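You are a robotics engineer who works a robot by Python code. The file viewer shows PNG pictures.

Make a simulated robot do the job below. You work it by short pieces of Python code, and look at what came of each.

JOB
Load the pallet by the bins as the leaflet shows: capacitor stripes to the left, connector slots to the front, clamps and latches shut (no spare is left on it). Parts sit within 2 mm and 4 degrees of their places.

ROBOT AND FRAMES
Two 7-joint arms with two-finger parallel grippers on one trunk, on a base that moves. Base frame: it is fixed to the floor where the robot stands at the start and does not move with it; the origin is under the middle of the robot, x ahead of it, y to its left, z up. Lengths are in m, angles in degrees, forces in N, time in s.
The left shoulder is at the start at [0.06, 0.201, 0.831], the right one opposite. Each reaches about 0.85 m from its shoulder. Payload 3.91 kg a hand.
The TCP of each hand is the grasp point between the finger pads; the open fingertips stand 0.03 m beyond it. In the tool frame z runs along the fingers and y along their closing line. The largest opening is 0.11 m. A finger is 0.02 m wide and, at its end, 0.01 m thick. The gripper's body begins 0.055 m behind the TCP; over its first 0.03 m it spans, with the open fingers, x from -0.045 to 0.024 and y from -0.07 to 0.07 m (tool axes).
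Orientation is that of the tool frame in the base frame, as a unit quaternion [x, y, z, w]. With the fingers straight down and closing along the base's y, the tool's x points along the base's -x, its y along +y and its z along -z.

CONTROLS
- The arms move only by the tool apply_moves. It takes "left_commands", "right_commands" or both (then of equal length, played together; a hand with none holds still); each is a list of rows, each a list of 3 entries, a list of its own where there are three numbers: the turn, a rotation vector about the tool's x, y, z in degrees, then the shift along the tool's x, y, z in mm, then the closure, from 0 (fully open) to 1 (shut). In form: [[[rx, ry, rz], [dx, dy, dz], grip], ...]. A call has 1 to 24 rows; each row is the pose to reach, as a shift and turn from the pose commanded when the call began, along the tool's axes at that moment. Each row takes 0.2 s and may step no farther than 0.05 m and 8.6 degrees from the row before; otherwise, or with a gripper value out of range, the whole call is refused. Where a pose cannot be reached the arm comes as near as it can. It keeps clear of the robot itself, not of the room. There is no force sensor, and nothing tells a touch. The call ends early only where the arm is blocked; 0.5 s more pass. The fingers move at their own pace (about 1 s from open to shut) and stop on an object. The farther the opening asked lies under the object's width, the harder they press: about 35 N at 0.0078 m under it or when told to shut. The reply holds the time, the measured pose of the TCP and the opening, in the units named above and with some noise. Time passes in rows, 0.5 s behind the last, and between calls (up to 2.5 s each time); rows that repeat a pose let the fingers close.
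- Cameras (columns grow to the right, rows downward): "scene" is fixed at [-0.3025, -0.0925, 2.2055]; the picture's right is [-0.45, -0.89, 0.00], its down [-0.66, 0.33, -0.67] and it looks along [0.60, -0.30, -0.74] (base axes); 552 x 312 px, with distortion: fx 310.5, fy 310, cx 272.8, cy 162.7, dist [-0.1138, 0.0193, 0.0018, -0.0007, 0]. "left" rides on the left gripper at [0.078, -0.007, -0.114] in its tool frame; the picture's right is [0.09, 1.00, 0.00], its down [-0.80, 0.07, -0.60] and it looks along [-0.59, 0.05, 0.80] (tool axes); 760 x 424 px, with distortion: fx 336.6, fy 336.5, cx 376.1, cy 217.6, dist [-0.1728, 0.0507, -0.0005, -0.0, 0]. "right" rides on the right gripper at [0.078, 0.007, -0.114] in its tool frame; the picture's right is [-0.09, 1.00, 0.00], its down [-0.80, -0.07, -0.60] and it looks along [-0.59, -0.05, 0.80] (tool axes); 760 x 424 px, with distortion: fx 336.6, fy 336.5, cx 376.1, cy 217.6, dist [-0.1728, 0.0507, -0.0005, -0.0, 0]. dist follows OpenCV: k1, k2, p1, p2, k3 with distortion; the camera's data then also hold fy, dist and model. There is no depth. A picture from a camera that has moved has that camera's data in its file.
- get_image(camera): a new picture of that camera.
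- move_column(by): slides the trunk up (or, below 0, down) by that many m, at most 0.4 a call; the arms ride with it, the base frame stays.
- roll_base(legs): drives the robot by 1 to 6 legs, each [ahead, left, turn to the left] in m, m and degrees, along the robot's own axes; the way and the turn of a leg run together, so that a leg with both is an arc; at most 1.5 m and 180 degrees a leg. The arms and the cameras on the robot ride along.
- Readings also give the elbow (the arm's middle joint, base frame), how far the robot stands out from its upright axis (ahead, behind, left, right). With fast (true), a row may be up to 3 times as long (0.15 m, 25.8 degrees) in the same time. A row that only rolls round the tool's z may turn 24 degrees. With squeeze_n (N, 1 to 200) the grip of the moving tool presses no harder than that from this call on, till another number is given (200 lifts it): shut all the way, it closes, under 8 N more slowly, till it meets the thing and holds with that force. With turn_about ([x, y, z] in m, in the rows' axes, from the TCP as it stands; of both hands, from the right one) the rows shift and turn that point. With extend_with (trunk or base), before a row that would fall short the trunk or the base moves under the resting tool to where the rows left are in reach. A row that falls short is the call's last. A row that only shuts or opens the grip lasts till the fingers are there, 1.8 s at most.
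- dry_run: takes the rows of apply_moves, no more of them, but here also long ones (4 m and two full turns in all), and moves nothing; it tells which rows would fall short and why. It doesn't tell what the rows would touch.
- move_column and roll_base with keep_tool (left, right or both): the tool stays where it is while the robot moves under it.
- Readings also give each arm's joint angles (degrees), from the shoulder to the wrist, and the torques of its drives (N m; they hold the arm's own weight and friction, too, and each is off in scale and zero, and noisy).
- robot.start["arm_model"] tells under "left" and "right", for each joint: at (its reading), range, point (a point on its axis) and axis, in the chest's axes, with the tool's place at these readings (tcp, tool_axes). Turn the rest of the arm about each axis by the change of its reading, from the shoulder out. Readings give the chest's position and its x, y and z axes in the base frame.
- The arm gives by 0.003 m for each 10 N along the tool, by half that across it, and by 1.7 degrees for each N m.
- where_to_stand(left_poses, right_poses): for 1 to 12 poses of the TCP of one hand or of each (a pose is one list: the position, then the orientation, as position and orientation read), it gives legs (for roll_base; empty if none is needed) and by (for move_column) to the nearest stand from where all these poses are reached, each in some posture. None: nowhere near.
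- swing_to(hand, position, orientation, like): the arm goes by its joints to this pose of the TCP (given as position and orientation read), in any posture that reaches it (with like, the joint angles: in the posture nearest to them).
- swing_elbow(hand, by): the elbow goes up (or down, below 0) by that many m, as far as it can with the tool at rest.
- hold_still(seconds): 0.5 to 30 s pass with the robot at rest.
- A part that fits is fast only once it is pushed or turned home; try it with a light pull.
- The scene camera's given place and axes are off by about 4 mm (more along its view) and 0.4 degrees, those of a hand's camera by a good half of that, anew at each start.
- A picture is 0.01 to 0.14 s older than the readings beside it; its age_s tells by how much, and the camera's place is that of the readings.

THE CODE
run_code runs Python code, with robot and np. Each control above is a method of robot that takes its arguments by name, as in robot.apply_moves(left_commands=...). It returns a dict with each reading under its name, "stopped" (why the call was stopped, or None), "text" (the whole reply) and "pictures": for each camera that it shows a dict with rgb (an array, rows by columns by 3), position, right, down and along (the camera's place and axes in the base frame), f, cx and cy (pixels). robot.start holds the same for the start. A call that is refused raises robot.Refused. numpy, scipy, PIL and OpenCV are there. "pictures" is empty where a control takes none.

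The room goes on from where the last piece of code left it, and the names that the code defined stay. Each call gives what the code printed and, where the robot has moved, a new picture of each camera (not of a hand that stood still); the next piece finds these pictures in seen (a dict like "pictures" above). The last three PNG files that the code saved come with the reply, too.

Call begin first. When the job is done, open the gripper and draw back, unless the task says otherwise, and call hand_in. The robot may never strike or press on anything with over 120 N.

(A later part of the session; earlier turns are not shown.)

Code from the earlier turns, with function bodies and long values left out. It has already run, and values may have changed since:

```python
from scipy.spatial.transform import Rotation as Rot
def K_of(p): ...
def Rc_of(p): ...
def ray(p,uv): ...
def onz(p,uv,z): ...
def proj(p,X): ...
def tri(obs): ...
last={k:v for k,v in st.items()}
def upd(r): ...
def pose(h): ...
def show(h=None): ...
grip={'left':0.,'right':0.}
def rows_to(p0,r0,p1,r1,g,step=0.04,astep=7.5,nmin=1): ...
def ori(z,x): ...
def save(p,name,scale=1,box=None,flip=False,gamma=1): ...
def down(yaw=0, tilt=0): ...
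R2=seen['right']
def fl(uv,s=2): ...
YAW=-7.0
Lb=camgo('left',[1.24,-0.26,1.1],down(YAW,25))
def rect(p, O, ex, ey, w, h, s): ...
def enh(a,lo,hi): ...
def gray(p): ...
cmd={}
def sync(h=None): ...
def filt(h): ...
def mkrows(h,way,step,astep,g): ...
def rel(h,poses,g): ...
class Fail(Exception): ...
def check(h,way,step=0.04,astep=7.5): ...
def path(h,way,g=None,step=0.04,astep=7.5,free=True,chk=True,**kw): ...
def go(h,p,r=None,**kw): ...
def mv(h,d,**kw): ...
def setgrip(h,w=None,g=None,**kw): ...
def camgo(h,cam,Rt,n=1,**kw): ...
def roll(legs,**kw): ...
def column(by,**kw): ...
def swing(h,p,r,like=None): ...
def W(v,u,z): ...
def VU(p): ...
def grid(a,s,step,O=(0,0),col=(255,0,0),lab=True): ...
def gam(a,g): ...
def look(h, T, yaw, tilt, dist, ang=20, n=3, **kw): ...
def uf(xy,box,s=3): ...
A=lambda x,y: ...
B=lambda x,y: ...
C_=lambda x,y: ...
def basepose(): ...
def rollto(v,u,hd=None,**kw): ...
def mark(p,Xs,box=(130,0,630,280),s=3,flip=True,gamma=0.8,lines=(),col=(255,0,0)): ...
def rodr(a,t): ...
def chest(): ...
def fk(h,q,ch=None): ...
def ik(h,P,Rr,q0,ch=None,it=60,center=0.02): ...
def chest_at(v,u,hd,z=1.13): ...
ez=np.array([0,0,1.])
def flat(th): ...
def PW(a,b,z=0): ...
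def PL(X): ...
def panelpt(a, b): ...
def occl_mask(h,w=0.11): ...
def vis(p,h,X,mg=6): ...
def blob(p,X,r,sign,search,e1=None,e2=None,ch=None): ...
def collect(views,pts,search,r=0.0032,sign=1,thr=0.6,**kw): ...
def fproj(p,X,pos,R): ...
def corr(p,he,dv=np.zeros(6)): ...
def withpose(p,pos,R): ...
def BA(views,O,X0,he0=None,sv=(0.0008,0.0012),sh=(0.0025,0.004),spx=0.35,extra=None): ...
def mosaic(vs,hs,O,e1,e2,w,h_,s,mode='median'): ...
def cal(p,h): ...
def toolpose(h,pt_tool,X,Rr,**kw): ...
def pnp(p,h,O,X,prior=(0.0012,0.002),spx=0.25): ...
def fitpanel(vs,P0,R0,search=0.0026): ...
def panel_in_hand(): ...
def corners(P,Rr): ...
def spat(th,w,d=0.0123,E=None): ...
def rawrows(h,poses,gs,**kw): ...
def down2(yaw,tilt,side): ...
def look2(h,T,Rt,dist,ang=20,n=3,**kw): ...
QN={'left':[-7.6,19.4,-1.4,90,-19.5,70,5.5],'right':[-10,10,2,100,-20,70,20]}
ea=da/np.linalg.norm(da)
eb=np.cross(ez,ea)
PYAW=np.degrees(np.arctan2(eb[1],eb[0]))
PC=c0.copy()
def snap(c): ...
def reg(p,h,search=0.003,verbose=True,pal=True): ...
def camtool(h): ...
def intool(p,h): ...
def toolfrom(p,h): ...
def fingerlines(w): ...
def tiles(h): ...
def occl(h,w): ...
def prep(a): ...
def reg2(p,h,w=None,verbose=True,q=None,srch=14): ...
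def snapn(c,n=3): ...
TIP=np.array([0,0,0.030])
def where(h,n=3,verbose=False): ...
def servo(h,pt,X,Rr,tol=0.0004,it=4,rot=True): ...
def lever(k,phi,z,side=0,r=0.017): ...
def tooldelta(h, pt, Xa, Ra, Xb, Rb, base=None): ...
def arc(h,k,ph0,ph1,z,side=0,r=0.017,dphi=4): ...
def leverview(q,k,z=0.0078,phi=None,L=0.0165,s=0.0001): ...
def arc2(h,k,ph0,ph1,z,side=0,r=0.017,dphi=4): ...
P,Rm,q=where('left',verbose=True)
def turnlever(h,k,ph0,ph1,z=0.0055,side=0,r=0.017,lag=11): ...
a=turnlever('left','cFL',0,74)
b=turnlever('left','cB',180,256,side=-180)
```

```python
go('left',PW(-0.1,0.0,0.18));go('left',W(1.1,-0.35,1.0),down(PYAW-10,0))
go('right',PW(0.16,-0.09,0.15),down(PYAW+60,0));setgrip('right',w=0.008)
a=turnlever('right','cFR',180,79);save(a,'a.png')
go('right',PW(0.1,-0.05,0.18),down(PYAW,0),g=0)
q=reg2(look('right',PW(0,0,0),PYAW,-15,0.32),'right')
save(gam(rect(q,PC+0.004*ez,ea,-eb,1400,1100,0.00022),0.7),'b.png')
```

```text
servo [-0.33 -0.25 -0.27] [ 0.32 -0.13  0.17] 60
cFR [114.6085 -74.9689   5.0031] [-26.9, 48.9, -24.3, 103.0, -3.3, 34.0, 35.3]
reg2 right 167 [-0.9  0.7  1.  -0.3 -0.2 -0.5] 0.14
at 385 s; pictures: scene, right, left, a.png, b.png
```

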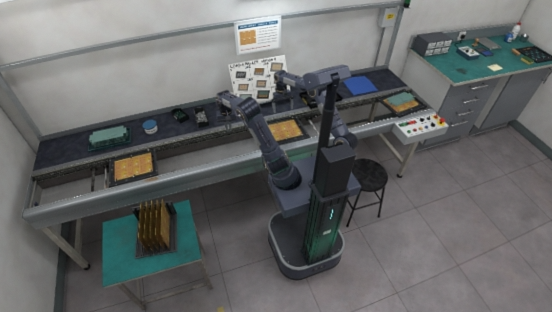

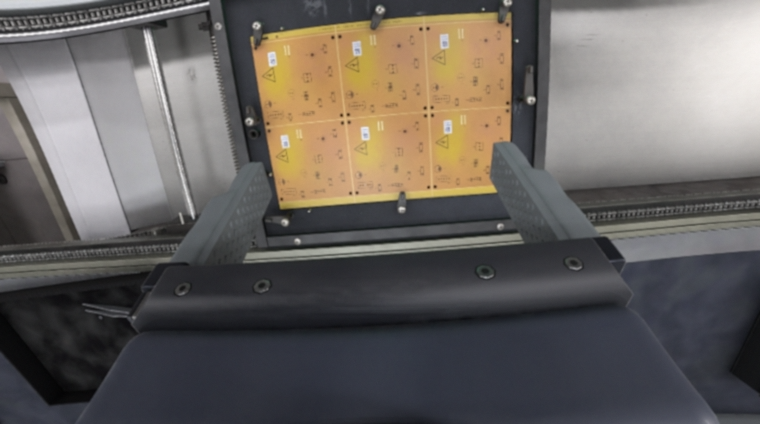

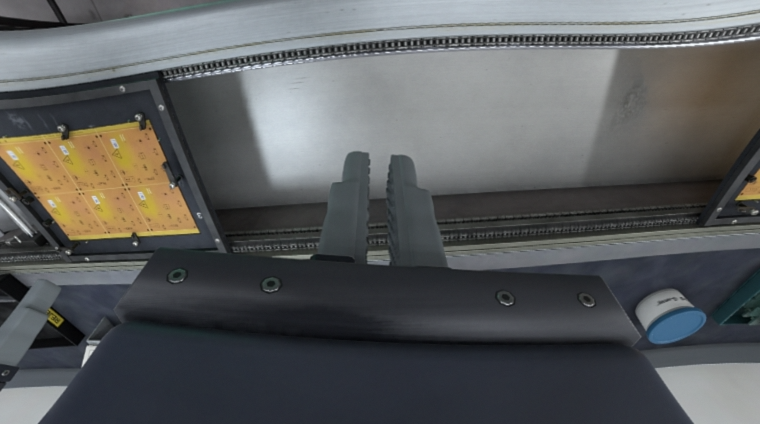

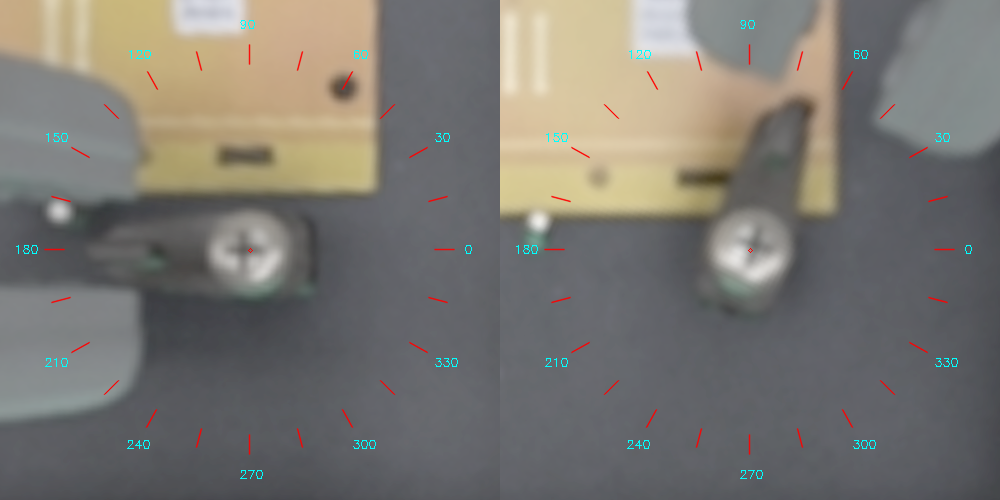

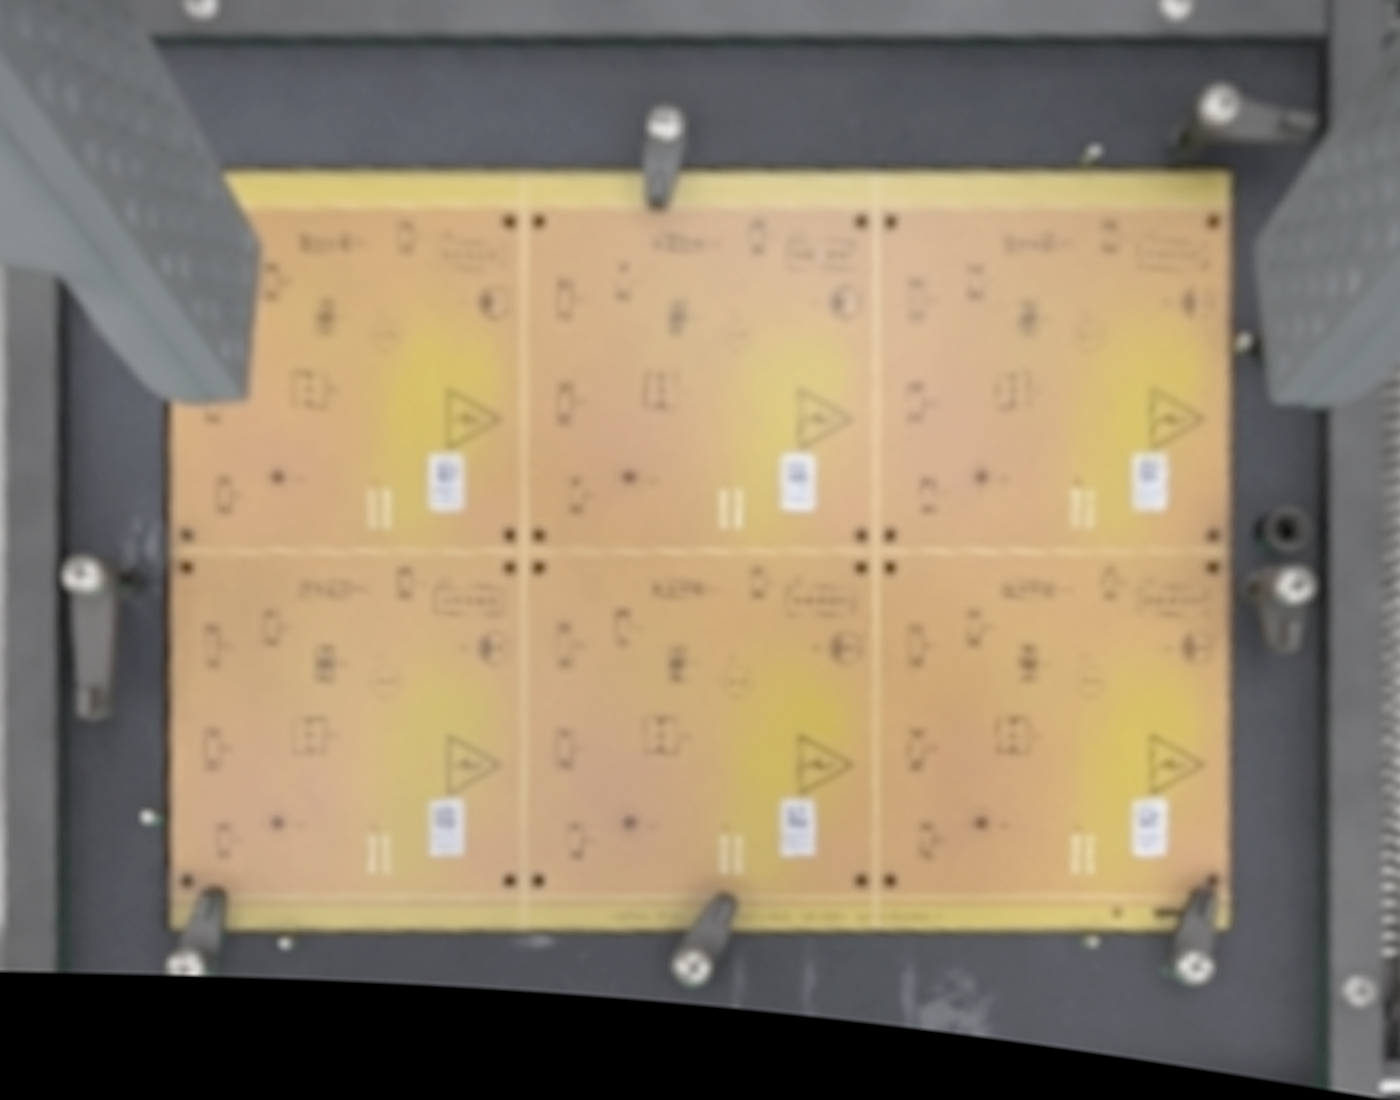

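```python
go('right',W(1.1,-0.95,1.0),down(PYAW,0))
go('left',W(1.05,-0.35,1.0),down(PYAW-10,0),g=0)
column(0.12)
c1=camgo('left',W(0.98,-0.2,0.98),down(PYAW-115,40),n=2)
c2=camgo('left',W(1.1,-0.25,1.1),down(PYAW-125,30),n=2)
show();print(last['chest position'])
save(c1,'a.png',2,flip=True,gamma=0.7);save(c2,'b.png',2,flip=True,gamma=0.7)
```

```text
left [0.9834, -0.4789, 1.0417] [0.884, 0.389, -0.238, 0.1] w 0.1099 q [21.5, 25.0, -8.8, 91.7, -0.9, 80.9, -152.4] elb [0.8035, -0.4641, 1.4018]
right [0.9762, -1.0764, 1.1185] [0.066, 0.998, 0.001, -0.003] w 0.11 q [-26.2, 17.3, -25.4, 99.2, -13.7, 66.5, 8.3] elb [0.6883, -1.0812, 1.4483]
t 395.1 base [0.572, -0.7958, -6.6] trunk [-0.575, 0.015] out [0.493, 0.287, 0.505, 0.329]
[0.5738, -0.7965, 1.1314]
at 395 s; pictures: scene, right, left, a.png, b.png
```

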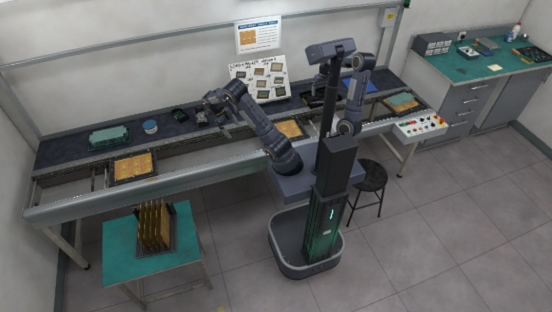

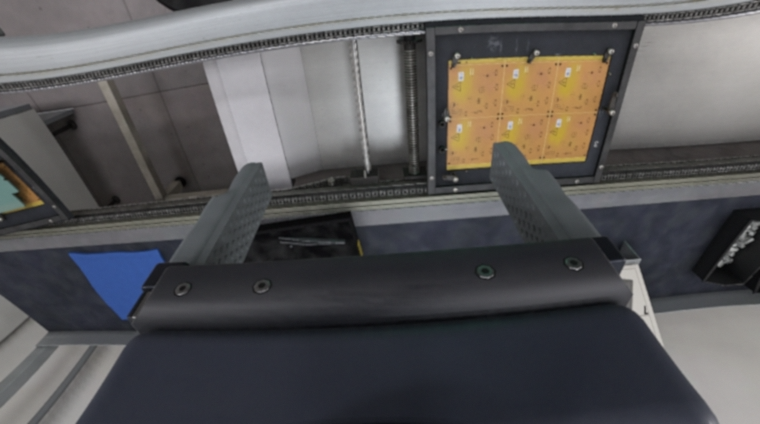

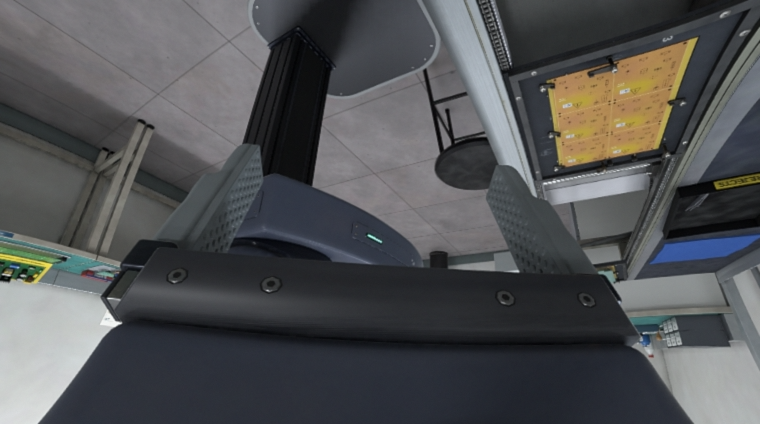

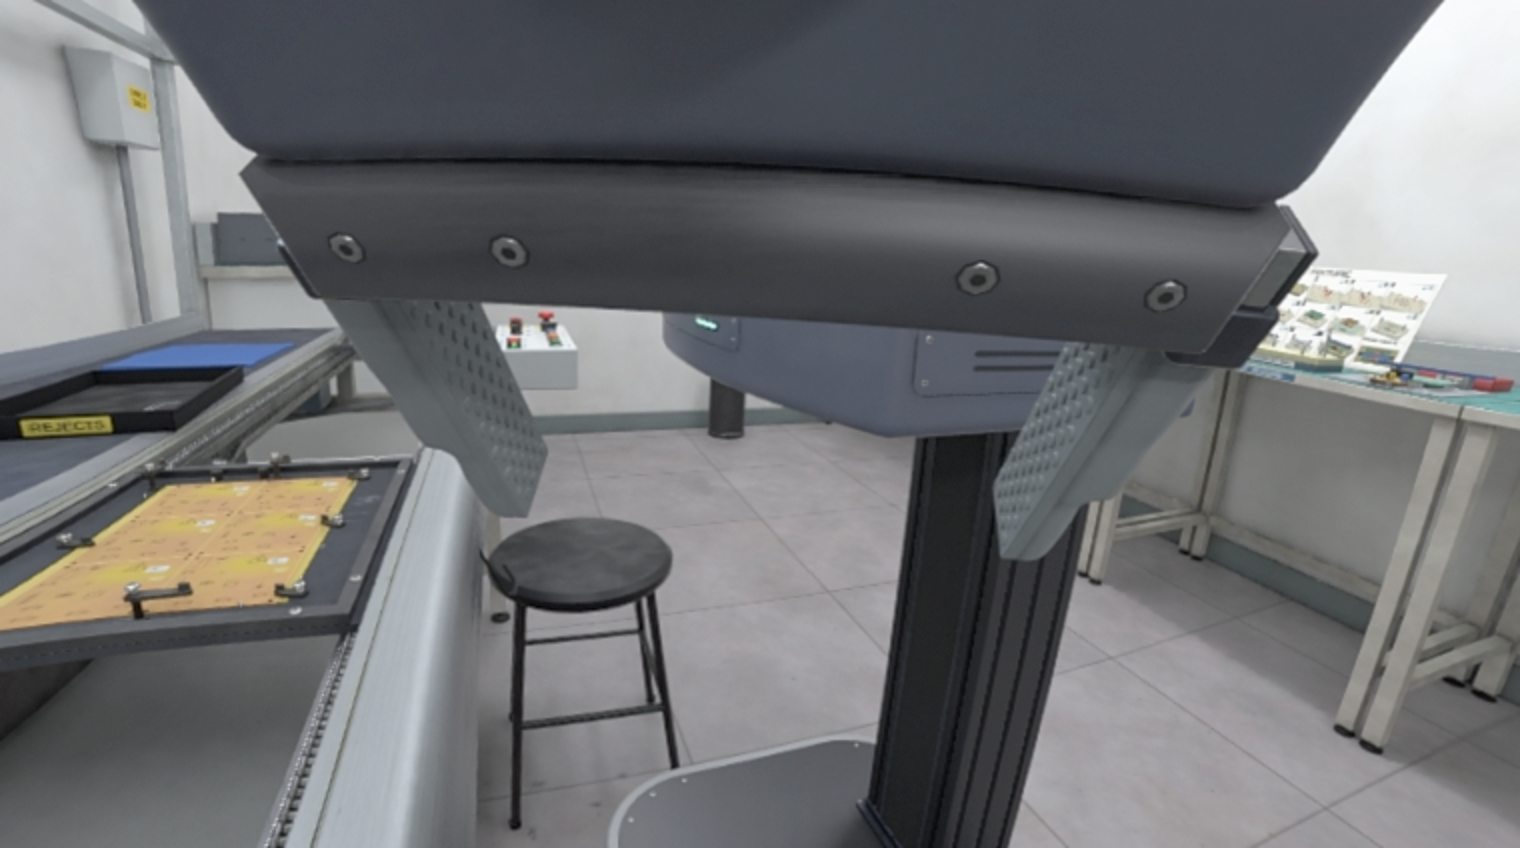

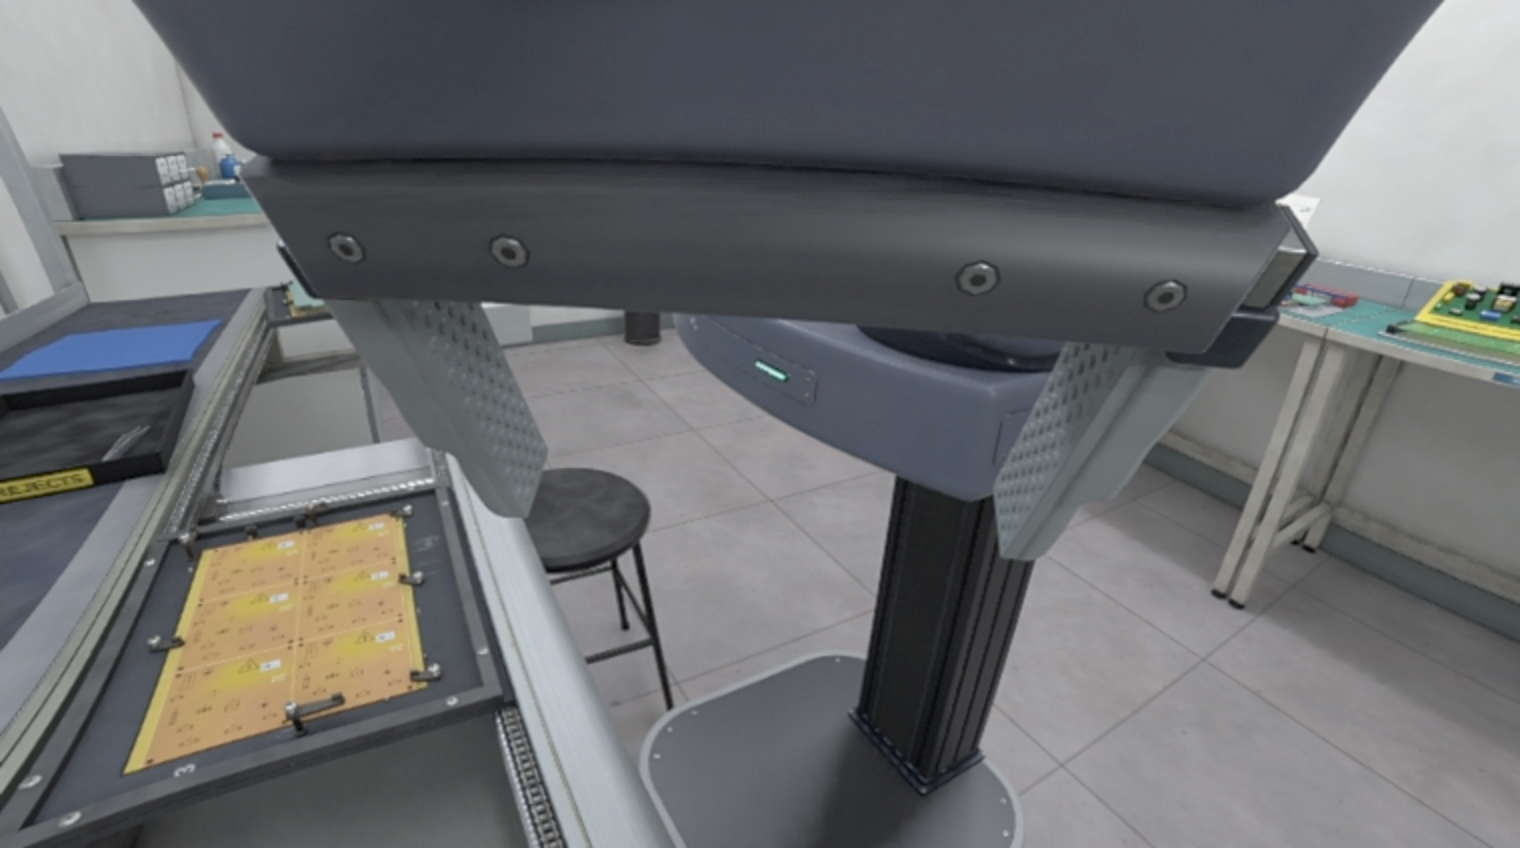

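```python
q1=cal(c1,'left');q2=cal(c2,'left');b0,h0=basepose();print(VU(b0))
for n,(a,b) in dict(chestcornerbottom=((890,436),(975,500)),led=((706,323),(770,371)),colfrontL=((858,805),(849,713)),basefront=((628,820),(657,756)),stoolleg=((677,766),(670,712)),stoolleg2=((650,702),(625,627))).items():
    X,e=tri([(q1,fl(a)),(q2,fl(b))]);print(n,VU(X),VU(X-b0),e)
print('stool foot',VU(onz(q1,fl((515,826)),0)),'seat',[VU(onz(q1,fl(uv),0.47)) for uv in[(490,570),(672,558),(580,602)]])
for z in(0.70,0.74,0.76): print('rail',z,VU(onz(q2,fl((690,845)),z)),VU(onz(q1,fl((478,800)),z)))
print('hook',tri([(q1,fl((513,585))),(cal(R2,'right'),(215,22))]) if 0 else '')
show()
```

```text
[ 0.6648 -0.72    0.    ]
chestcornerbottom [ 0.791  -0.4864  0.8885] [0.1262 0.2336 0.8885] [[-0.7, 0.7], [0.6, -0.6]]
led [ 0.8427 -0.6554  0.9254] [0.1779 0.0646 0.9254] [[-0.2, 0.2], [0.2, -0.2]]
colfrontL [ 0.5577 -0.8116  0.2482] [-0.1071 -0.0915  0.2482] [[-0.2, 0.3], [0.2, -0.3]]
basefront [ 0.8668 -0.8636  0.2686] [ 0.202  -0.1435  0.2686] [[-0.4, 0.6], [0.3, -0.6]]
stoolleg [ 0.7815 -0.9864  0.2141] [ 0.1167 -0.2664  0.2141] [[3.6, -3.3], [-2.8, 3.4]]
stoolleg2 [ 0.7115 -1.4442 -0.0099] [ 0.0467 -0.7241 -0.0099] [[-0.3, 0.4], [0.3, -0.4]]
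stool foot [ 1.02   -1.1475  0.    ] seat [array([ 1.0195, -1.2155,  0.47  ]), array([ 0.7279, -1.1958,  0.47  ]), array([ 0.8922, -1.0865,  0.47  ])]
rail 0.7 [ 0.9952 -0.4747  0.7   ] [ 1.0081 -0.4919  0.7   ]
rail 0.74 [ 1.0056 -0.4522  0.74  ] [ 1.0038 -0.45    0.74  ]
rail 0.76 [ 1.0107 -0.441   0.76  ] [ 1.0017 -0.4291  0.76  ]
hook 
left [0.9834, -0.4789, 1.0417] [0.884, 0.389, -0.238, 0.1] w 0.1099 q [21.5, 25.0, -8.8, 91.7, -0.9, 80.9, -152.4] elb [0.8035, -0.4641, 1.4018]
right [0.9762, -1.0764, 1.1185] [0.066, 0.998, 0.001, -0.003] w 0.11 q [-26.2, 17.3, -25.4, 99.2, -13.7, 66.5, 8.3] elb [0.6883, -1.0812, 1.4483]
t 395.1 base [0.572, -0.7958, -6.6] trunk [-0.575, 0.015] out [0.493, 0.287, 0.505, 0.329]
at 395 s; pictures: none, as the robot has not moved
```

```python
def home(h,z=1.12,fwd=0.36,side=0.24,**kw):
    b,hd=basepose();Rz=Rot.from_euler('z',hd,degrees=True)
    return go(h,b+Rz.apply([fwd,side if h=='left' else -side,z]),down(hd,0),**kw)
go('left',W(1.05,-0.4,1.1),down(PYAW-50,5));home('left');home('right')
rollto(0.70,-0.38,-7.3);rollto(0.97,-0.38);show()
BV=[]
BV.append(look('left',W(1.575,-0.15,0.77),PYAW,0,0.30))
show('left')
save(BV[0],'a.png',4,box=(200,0,580,240),flip=True,gamma=0.7)
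```

```text
left [1.2969, -0.2968, 1.1192] [0.062, 0.998, 0.0, 0.0] w 0.1099 q [-13.9, 3.8, -8.5, 113.2, -21.2, 66.4, 14.5] elb [1.0277, -0.1898, 1.4492]
right [1.2394, -0.7721, 1.1187] [0.061, 0.998, -0.001, 0.002] w 0.11 q [-29.9, 4.4, -25.1, 113.2, -20.1, 65.7, 13.5] elb [0.9528, -0.802, 1.4534]
t 405.4 base [0.9098, -0.4936, -6.7] trunk [-0.575, 0.015] out [0.408, 0.287, 0.378, 0.37]
left [1.5223, -0.334, 0.9389] [0.065, 0.998, -0.002, 0.001] w 0.1099 q [-1.9, 53.3, -8.1, 71.9, -16.4, 54.9, 6.0] elb [1.267, -0.2712, 1.3213]
t 407.6 base [0.9097, -0.4936, -6.7] trunk [-0.575, 0.015] out [0.633, 0.287, 0.321, 0.371]
at 408 s; pictures: scene, right, left, a.png
```

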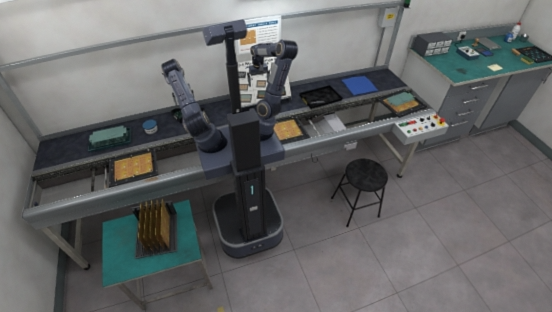

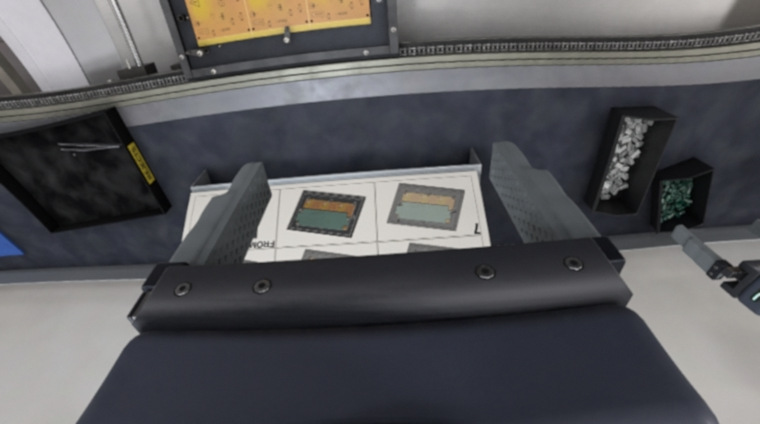

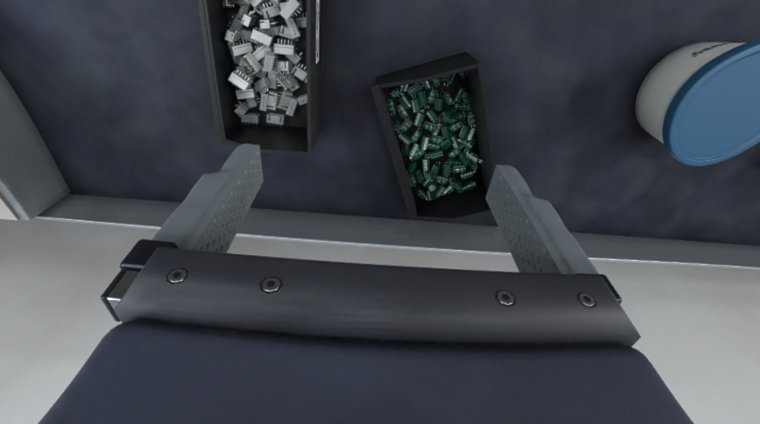

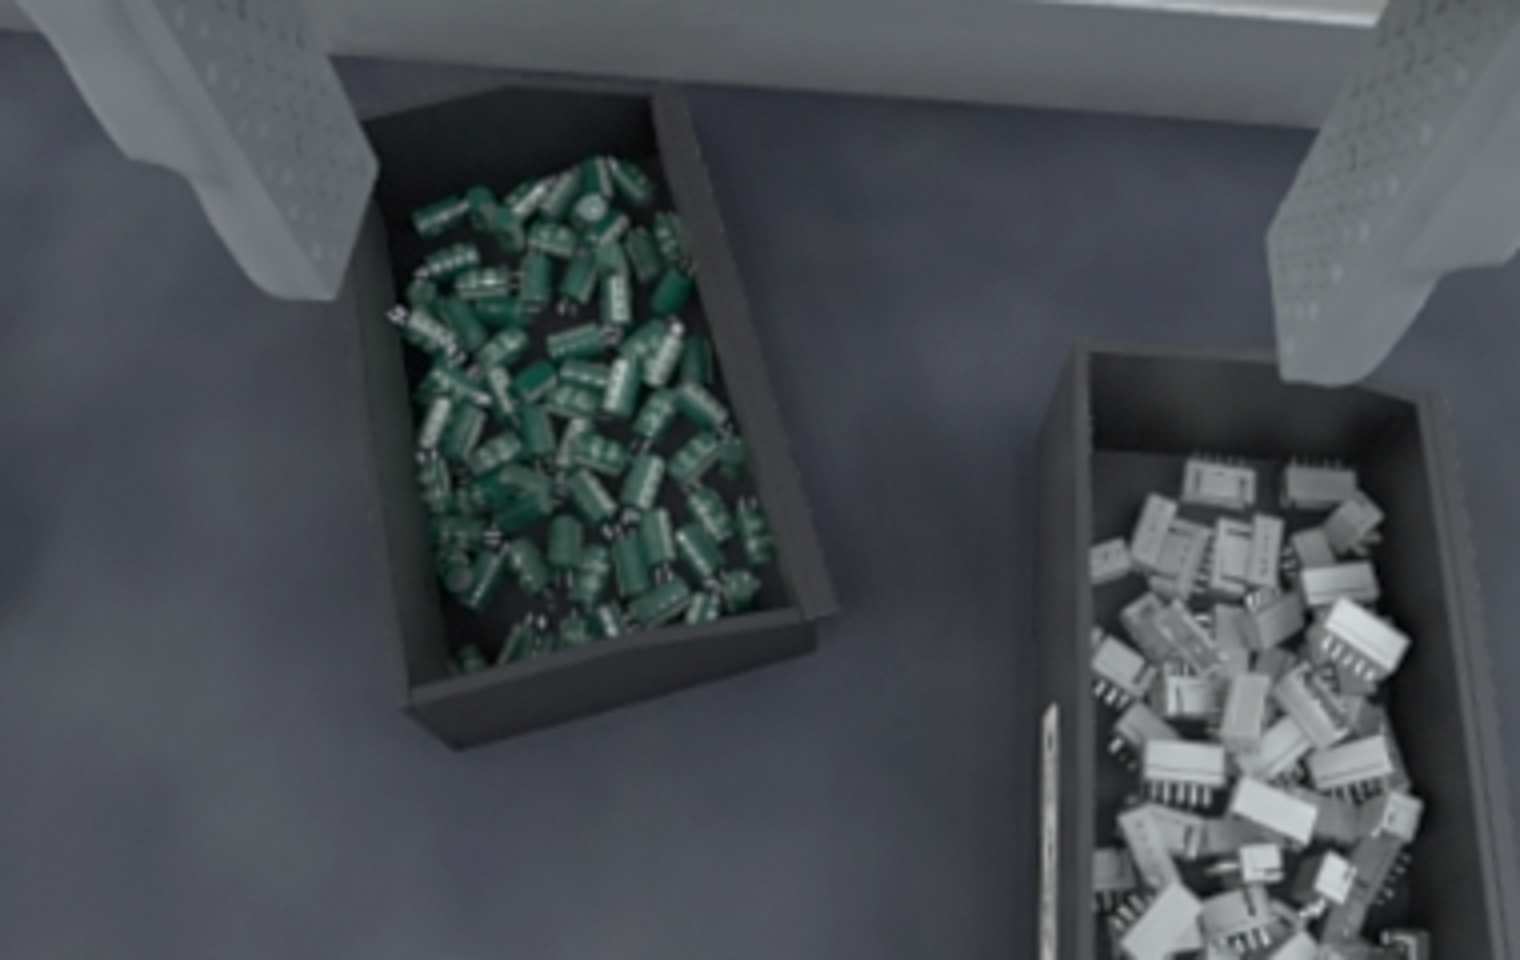

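```python
BC=W(1.605,-0.081,0.77)
BV=[]
for (yaw,tilt,side,dist) in [(15,-12,0,0.235),(15,12,0,0.23),(15,-5,18,0.24),(15,-5,-18,0.24)]:
    try: BV.append(cal(look2('left',BC,down2(PYAW+yaw,tilt,side),dist,n=4),'left'));print(PL(cmd['left'][0])[2]+PC[2])
    except Fail as e: print(yaw,tilt,side,e)
save(np.vstack([np.hstack([mark(p,[],box=(290,20,490,220),s=4,gamma=0.6) for p in BV[i:i+2]]) for i in(0,2)]) if len(BV)==4 else np.hstack([mark(p,[],box=(290,20,490,220),s=3,gamma=0.6) for p in BV]),'a.png')
```

```text
0.8749913948050732
0.8696177020759659
0.8738109840278185
0.8781620811402611
at 414 s; pictures: scene, left, a.png
```

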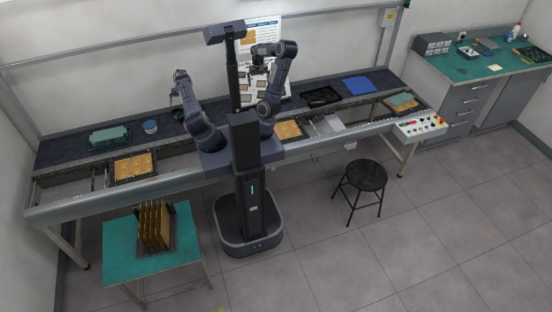

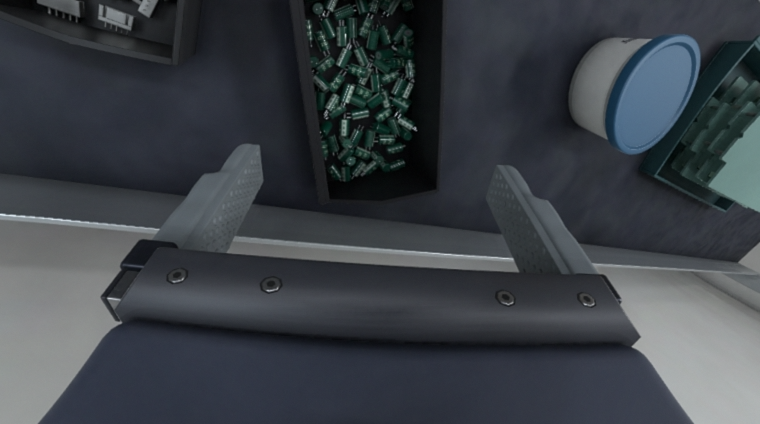

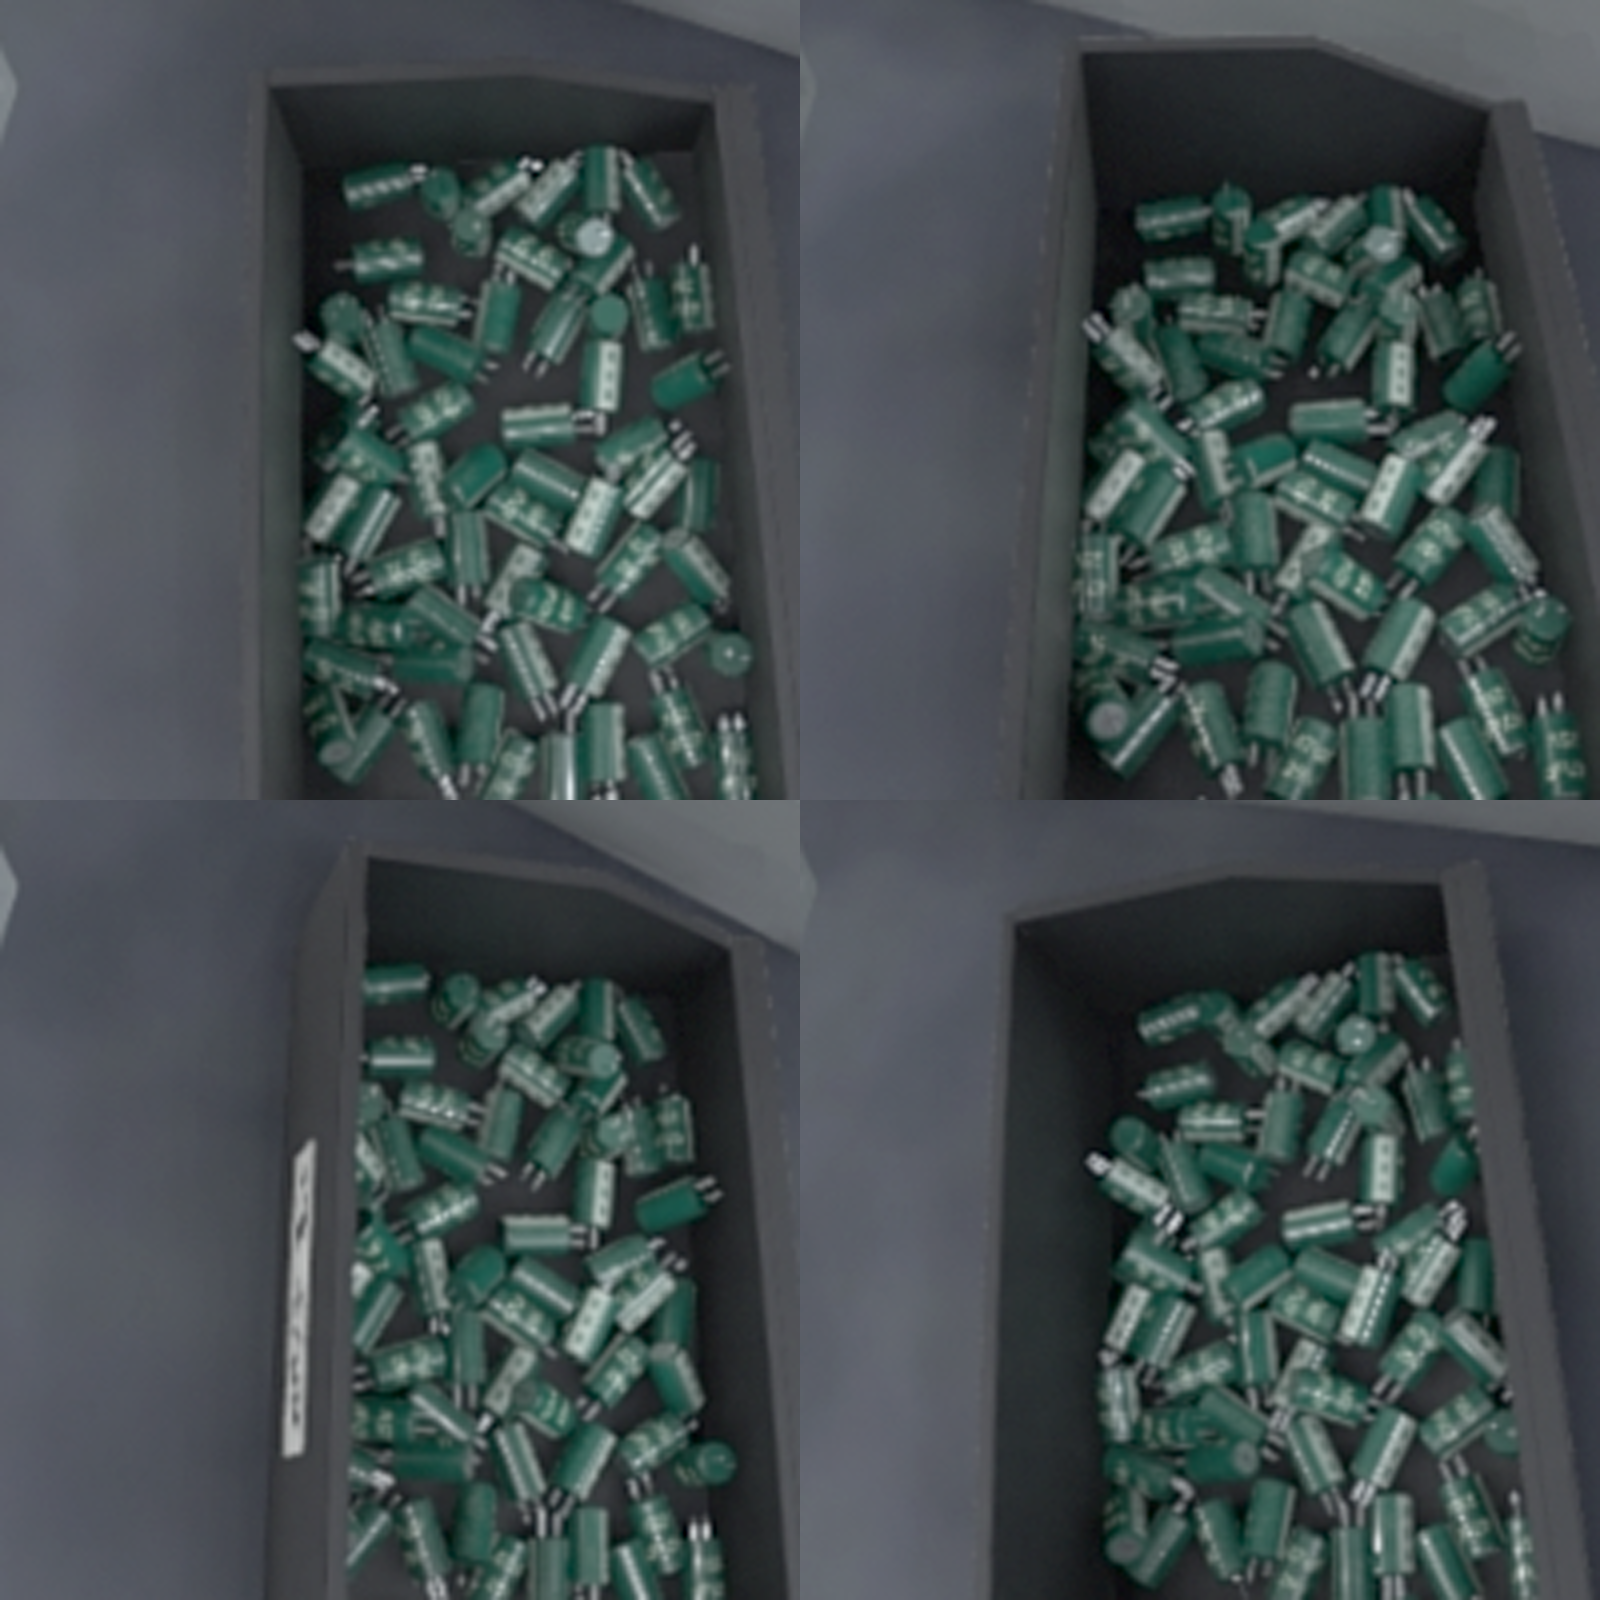

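```python
go('left',W(1.5,-0.12,0.98),down(PYAW,0));home('left',z=1.08)
setgrip('left',w=0.006);setgrip('right',w=0.012)
def both_dry(PA,RA,PB,RB):
    return robot.dry_run(left_commands=rel('left',[(PA,RA),(PA,RA)],grip['left']),right_commands=rel('right',[(PB-RB.apply([0,0,0.06]),RB),(PB,RB)],grip['right']))['text']
H0=W(1.40,-0.38,0.98)
RA=down(PYAW-90,45);PA=H0-RA.apply([-0.010,0,0.027]);zB=RA.apply([1,0,0])
for name,xB in(('cam front',-eb),('cam out-down',-RA.apply([0,0,-1])),('cam back',eb)):
    RB=ori(zB,xB)
    for gap in(0.02,0.005,0.001,-0.003):
        PB=H0-gap*zB-RB.apply(TIP);print(name,gap,both_dry(PA,RA,PB,RB)[:230])
```

```text
cam front 0.02 every row is in reach
cam front 0.005 every row is in reach
cam front 0.001 every row is in reach
cam front -0.003 every row is in reach
cam out-down 0.02 every row is in reach
cam out-down 0.005 every row is in reach
cam out-down 0.001 every row is in reach
cam out-down -0.003 every row is in reach
cam back 0.02 every row is in reach
cam back 0.005 every row is in reach
cam back 0.001 every row is in reach
cam back -0.003 every row is in reach
at 420 s; pictures: scene, right, left
```

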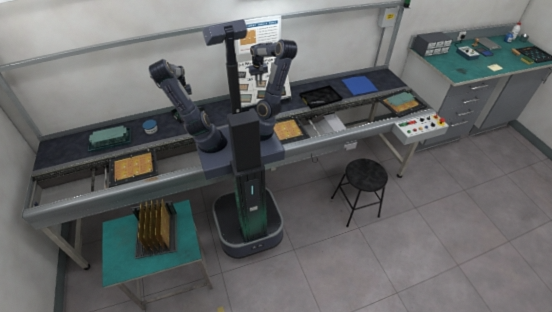

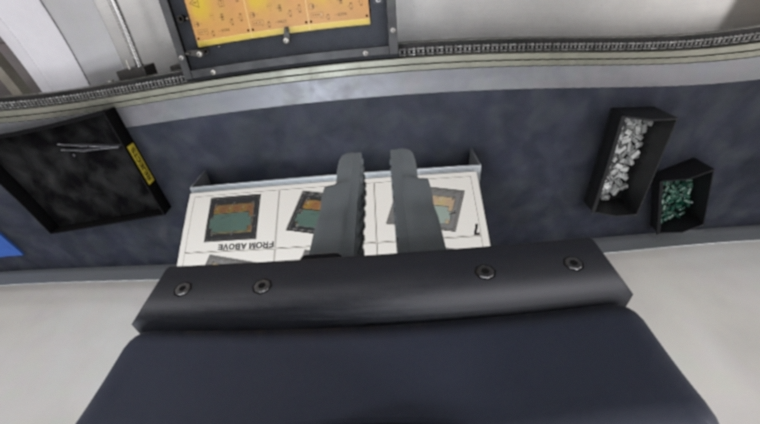

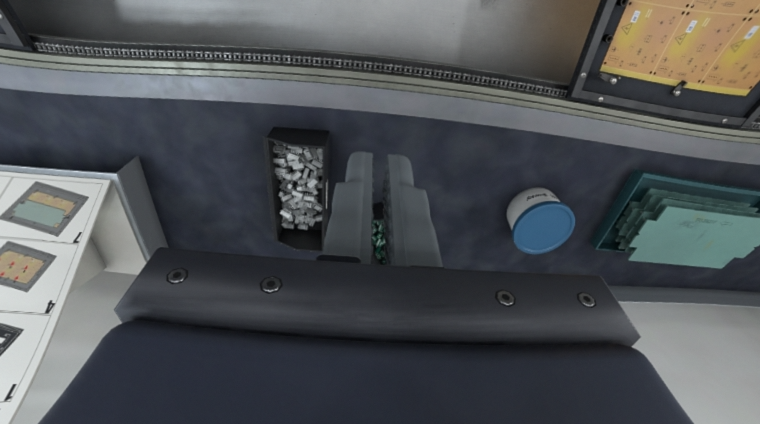

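```python
bx=(290,20,490,220)
def t4(xy):
    i=int(xy[0]//800)+2*int(xy[1]//800);return (BV[i],uf((xy[0]%800,xy[1]%800),bx,4))
for n,pts in dict(inBL=[(268,86),(1082,51),(364,857),(1015,920)],peak=[(520,74),(1313,50),(600,888),(1231,877)],inBR=[(714,100),(1489,116),(730,951),(1443,883)],floorBL=[(303,165),(1097,205)],floorBR=[(697,152),(1451,955)],upright=[(595,237),(1382,243),(603,1058),(1355,1034)],lead=[(304,342),(1095,325),(1098,1163)]).items():
    X,e=tri([t4(p) for p in pts]);print(n,np.round(VU(X)*1e3,1),e)
b1=cal(Lb,'left');b2=cal(snapn('left'),'left')
for n,(a,b) in dict(FLtop=((700,545),(405,703)),FRtop=((893,532),(838,610)),FLbot=((700,617),(458,748)),FRbot=((882,578),(815,648))).items():
    pass
save(mark(BV[1],[],box=(270,0,510,240),s=4,gamma=0.5),'a.png')
```

```text
inBL [1631.7  -32.4  810.1] [[-0.4, 0.6], [0.9, -0.4], [-0.6, -0.2], [0.1, -0.1]]
peak [1645.7  -68.5  810. ] [[-0.4, 0.0], [0.1, 0.1], [0.3, -0.6], [0.2, 0.5]]
inBR [1657.3  -98.3  793.8] [[0.3, -0.5], [-0.5, 0.5], [0.5, -0.0], [-0.2, 0.2]]
floorBL [1631.1  -33.1  772.1] [[-0.1, -0.0], [0.1, 0.0]]
floorBR [1651.9  -98.5  780. ] [[0.8, -1.7], [-0.6, 1.8]]
upright [1632.9  -86.2  781.7] [[0.2, 0.4], [0.1, -0.1], [-0.2, -0.6], [-0.0, 0.3]]
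lead [1600.9  -46.9  781. ] [[-0.8, 0.5], [0.1, -0.4], [0.7, -0.1]]
at 420 s; pictures: a.png
```

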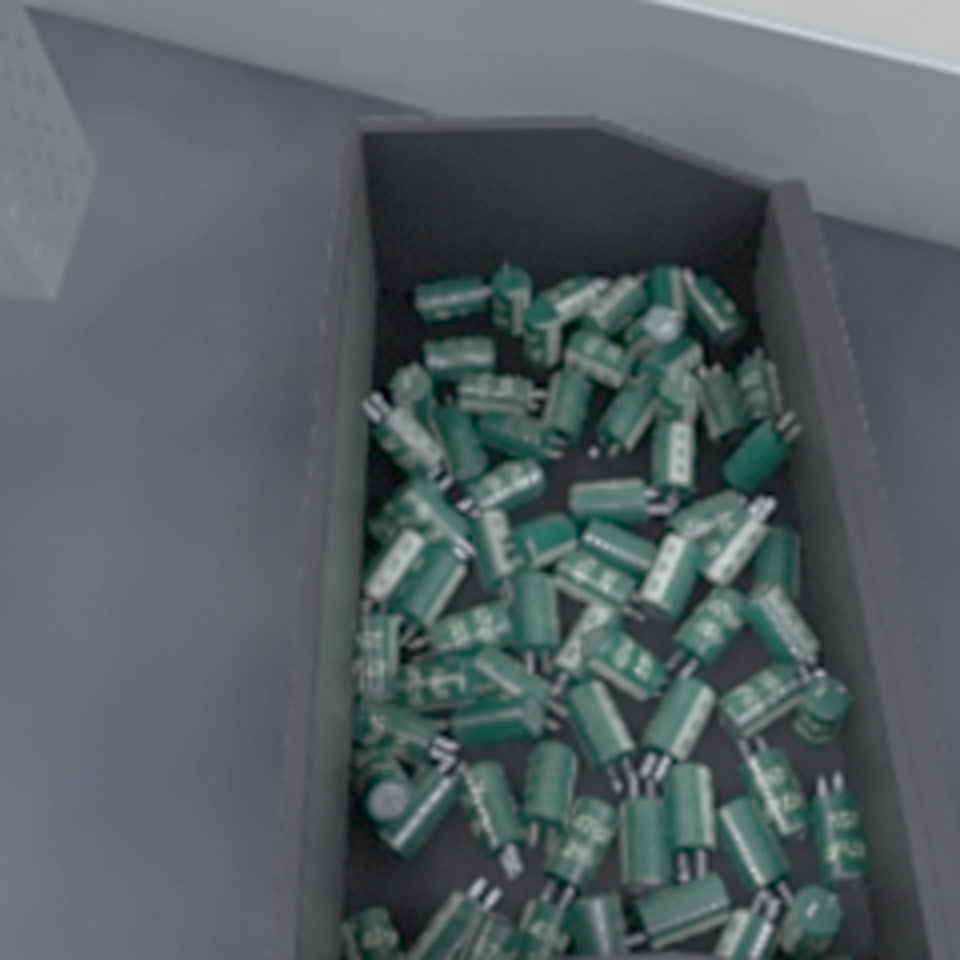

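```python
BYAW=-7.0+21.2
bl=Rot.from_euler('z',BYAW,degrees=True).apply([1,0,0]);bw=np.cross(ez,bl)
BO=W(1.593,-0.0853,0.768)
def BW(l,w_,z=0): return BO+l*bl+w_*bw+z*ez
def BL_(X): d=np.array(X)-BO;return np.array([d@bl,d@bw,d@ez]).T
setgrip('left',w=0.11)
go('left',BW(-0.02,0,0.17),down(BYAW,0))
def scan(T,yaw,specs,h='left',n=3,ang=21):
    vs=[]
    for (dy,tilt,side,dist) in specs:
        try: vs.append(cal(look2(h,T,down2(yaw+dy,tilt,side),dist,n=n,ang=ang),h))
        except Fail as e: print(dy,tilt,side,str(e)[:90])
    return vs
SPEC=[(0,-18,0,0.215),(0,-14,12,0.215),(0,0,8,0.21),(0,6,0,0.21),(0,0,-10,0.21),(0,-14,-14,0.215)]
BV=scan(BW(0,0,0.005),BYAW,SPEC)
print([round(toolfrom(p,'left')[0][2],3) for p in BV])
ims=[gam(rect(p,BW(0,0,0.005),-bw,-bl,480,720,0.0002),0.6) for p in BV]
save(np.vstack([np.hstack(ims[:3]),np.hstack(ims[3:6])]),'a.png')
```

```text
0 -18 0 left hand would fall short: row 3 (row 3: joint 4 at its end (1 is at the shoulder); short
0 -14 -14 left hand would fall short: row 2 (row 2: joint 4 at its end (1 is at the shoulder); short
[np.float64(0.854), np.float64(0.852), np.float64(0.854), np.float64(0.856)]
Traceback (most recent call last):
  File "code67", line 19, in <module>
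    save(np.vstack([np.hstack(ims[:3]),np.hstack(ims[3:6])]),'a.png')
         ~~~~~~~~~^^^^^^^^^^^^^^^^^^^^^^^^^^^^^^^^^^^^^^^^^^
ValueError: all the input array dimensions except for the concatenation axis must match exactly, but along dimension 1, the array at index 0 has size 1440 and the array at index 1 has size 480
at 429 s; pictures: scene, left
```

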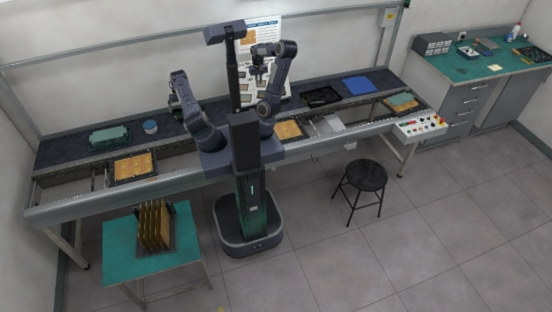

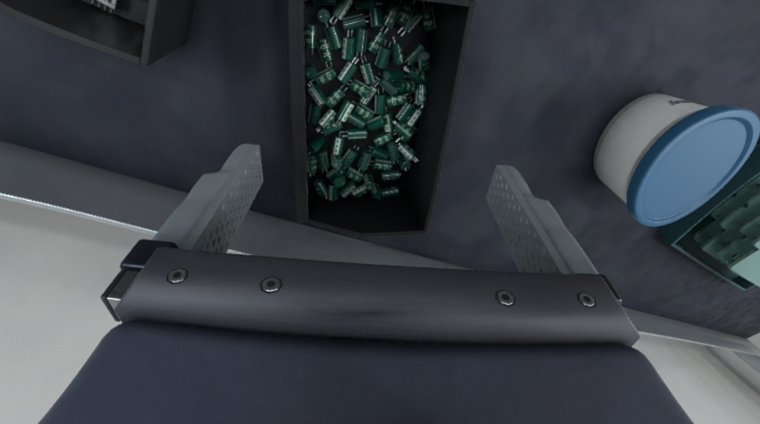

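```python
go('left',BW(-0.10,-0.03,0.17),down(BYAW,0));home('right',fwd=0.33,z=1.15)
BINSTAND=(1.035,-0.36,-7.3)
rollto(*BINSTAND);show()
go('left',BW(-0.02,0,0.15),down(BYAW,0))
BV=scan(BW(0,0,0.005),BYAW,SPEC)
def sheet(ims,n):
    ims=list(ims)
    while len(ims)%n: ims.append(np.zeros_like(ims[0]))
    return np.vstack([np.hstack(ims[i:i+n]) for i in range(0,len(ims),n)])
save(sheet([gam(rect(p,BW(0,0,0.005),-bw,-bl,480,720,0.0002),0.6) for p in BV],3),'a.png')
```

```text
left [1.5591, -0.3256, 0.9392] [-0.117, 0.993, 0.0, 0.0] w 0.11 q [-7.1, 49.1, -15.4, 82.4, -11.2, 48.9, 25.4] elb [1.3259, -0.28, 1.3477]
right [1.2798, -0.763, 1.1504] [0.066, 0.998, 0.0, 0.0] w 0.0122 q [-32.2, -3.3, -22.6, 114.3, -22.1, 73.4, 16.9] elb [0.9839, -0.8115, 1.4468]
t 433.0 base [0.983, -0.4833, -7.8] trunk [-0.575, 0.015] out [0.599, 0.287, 0.302, 0.395]
at 440 s; pictures: scene, right, left, a.png
```

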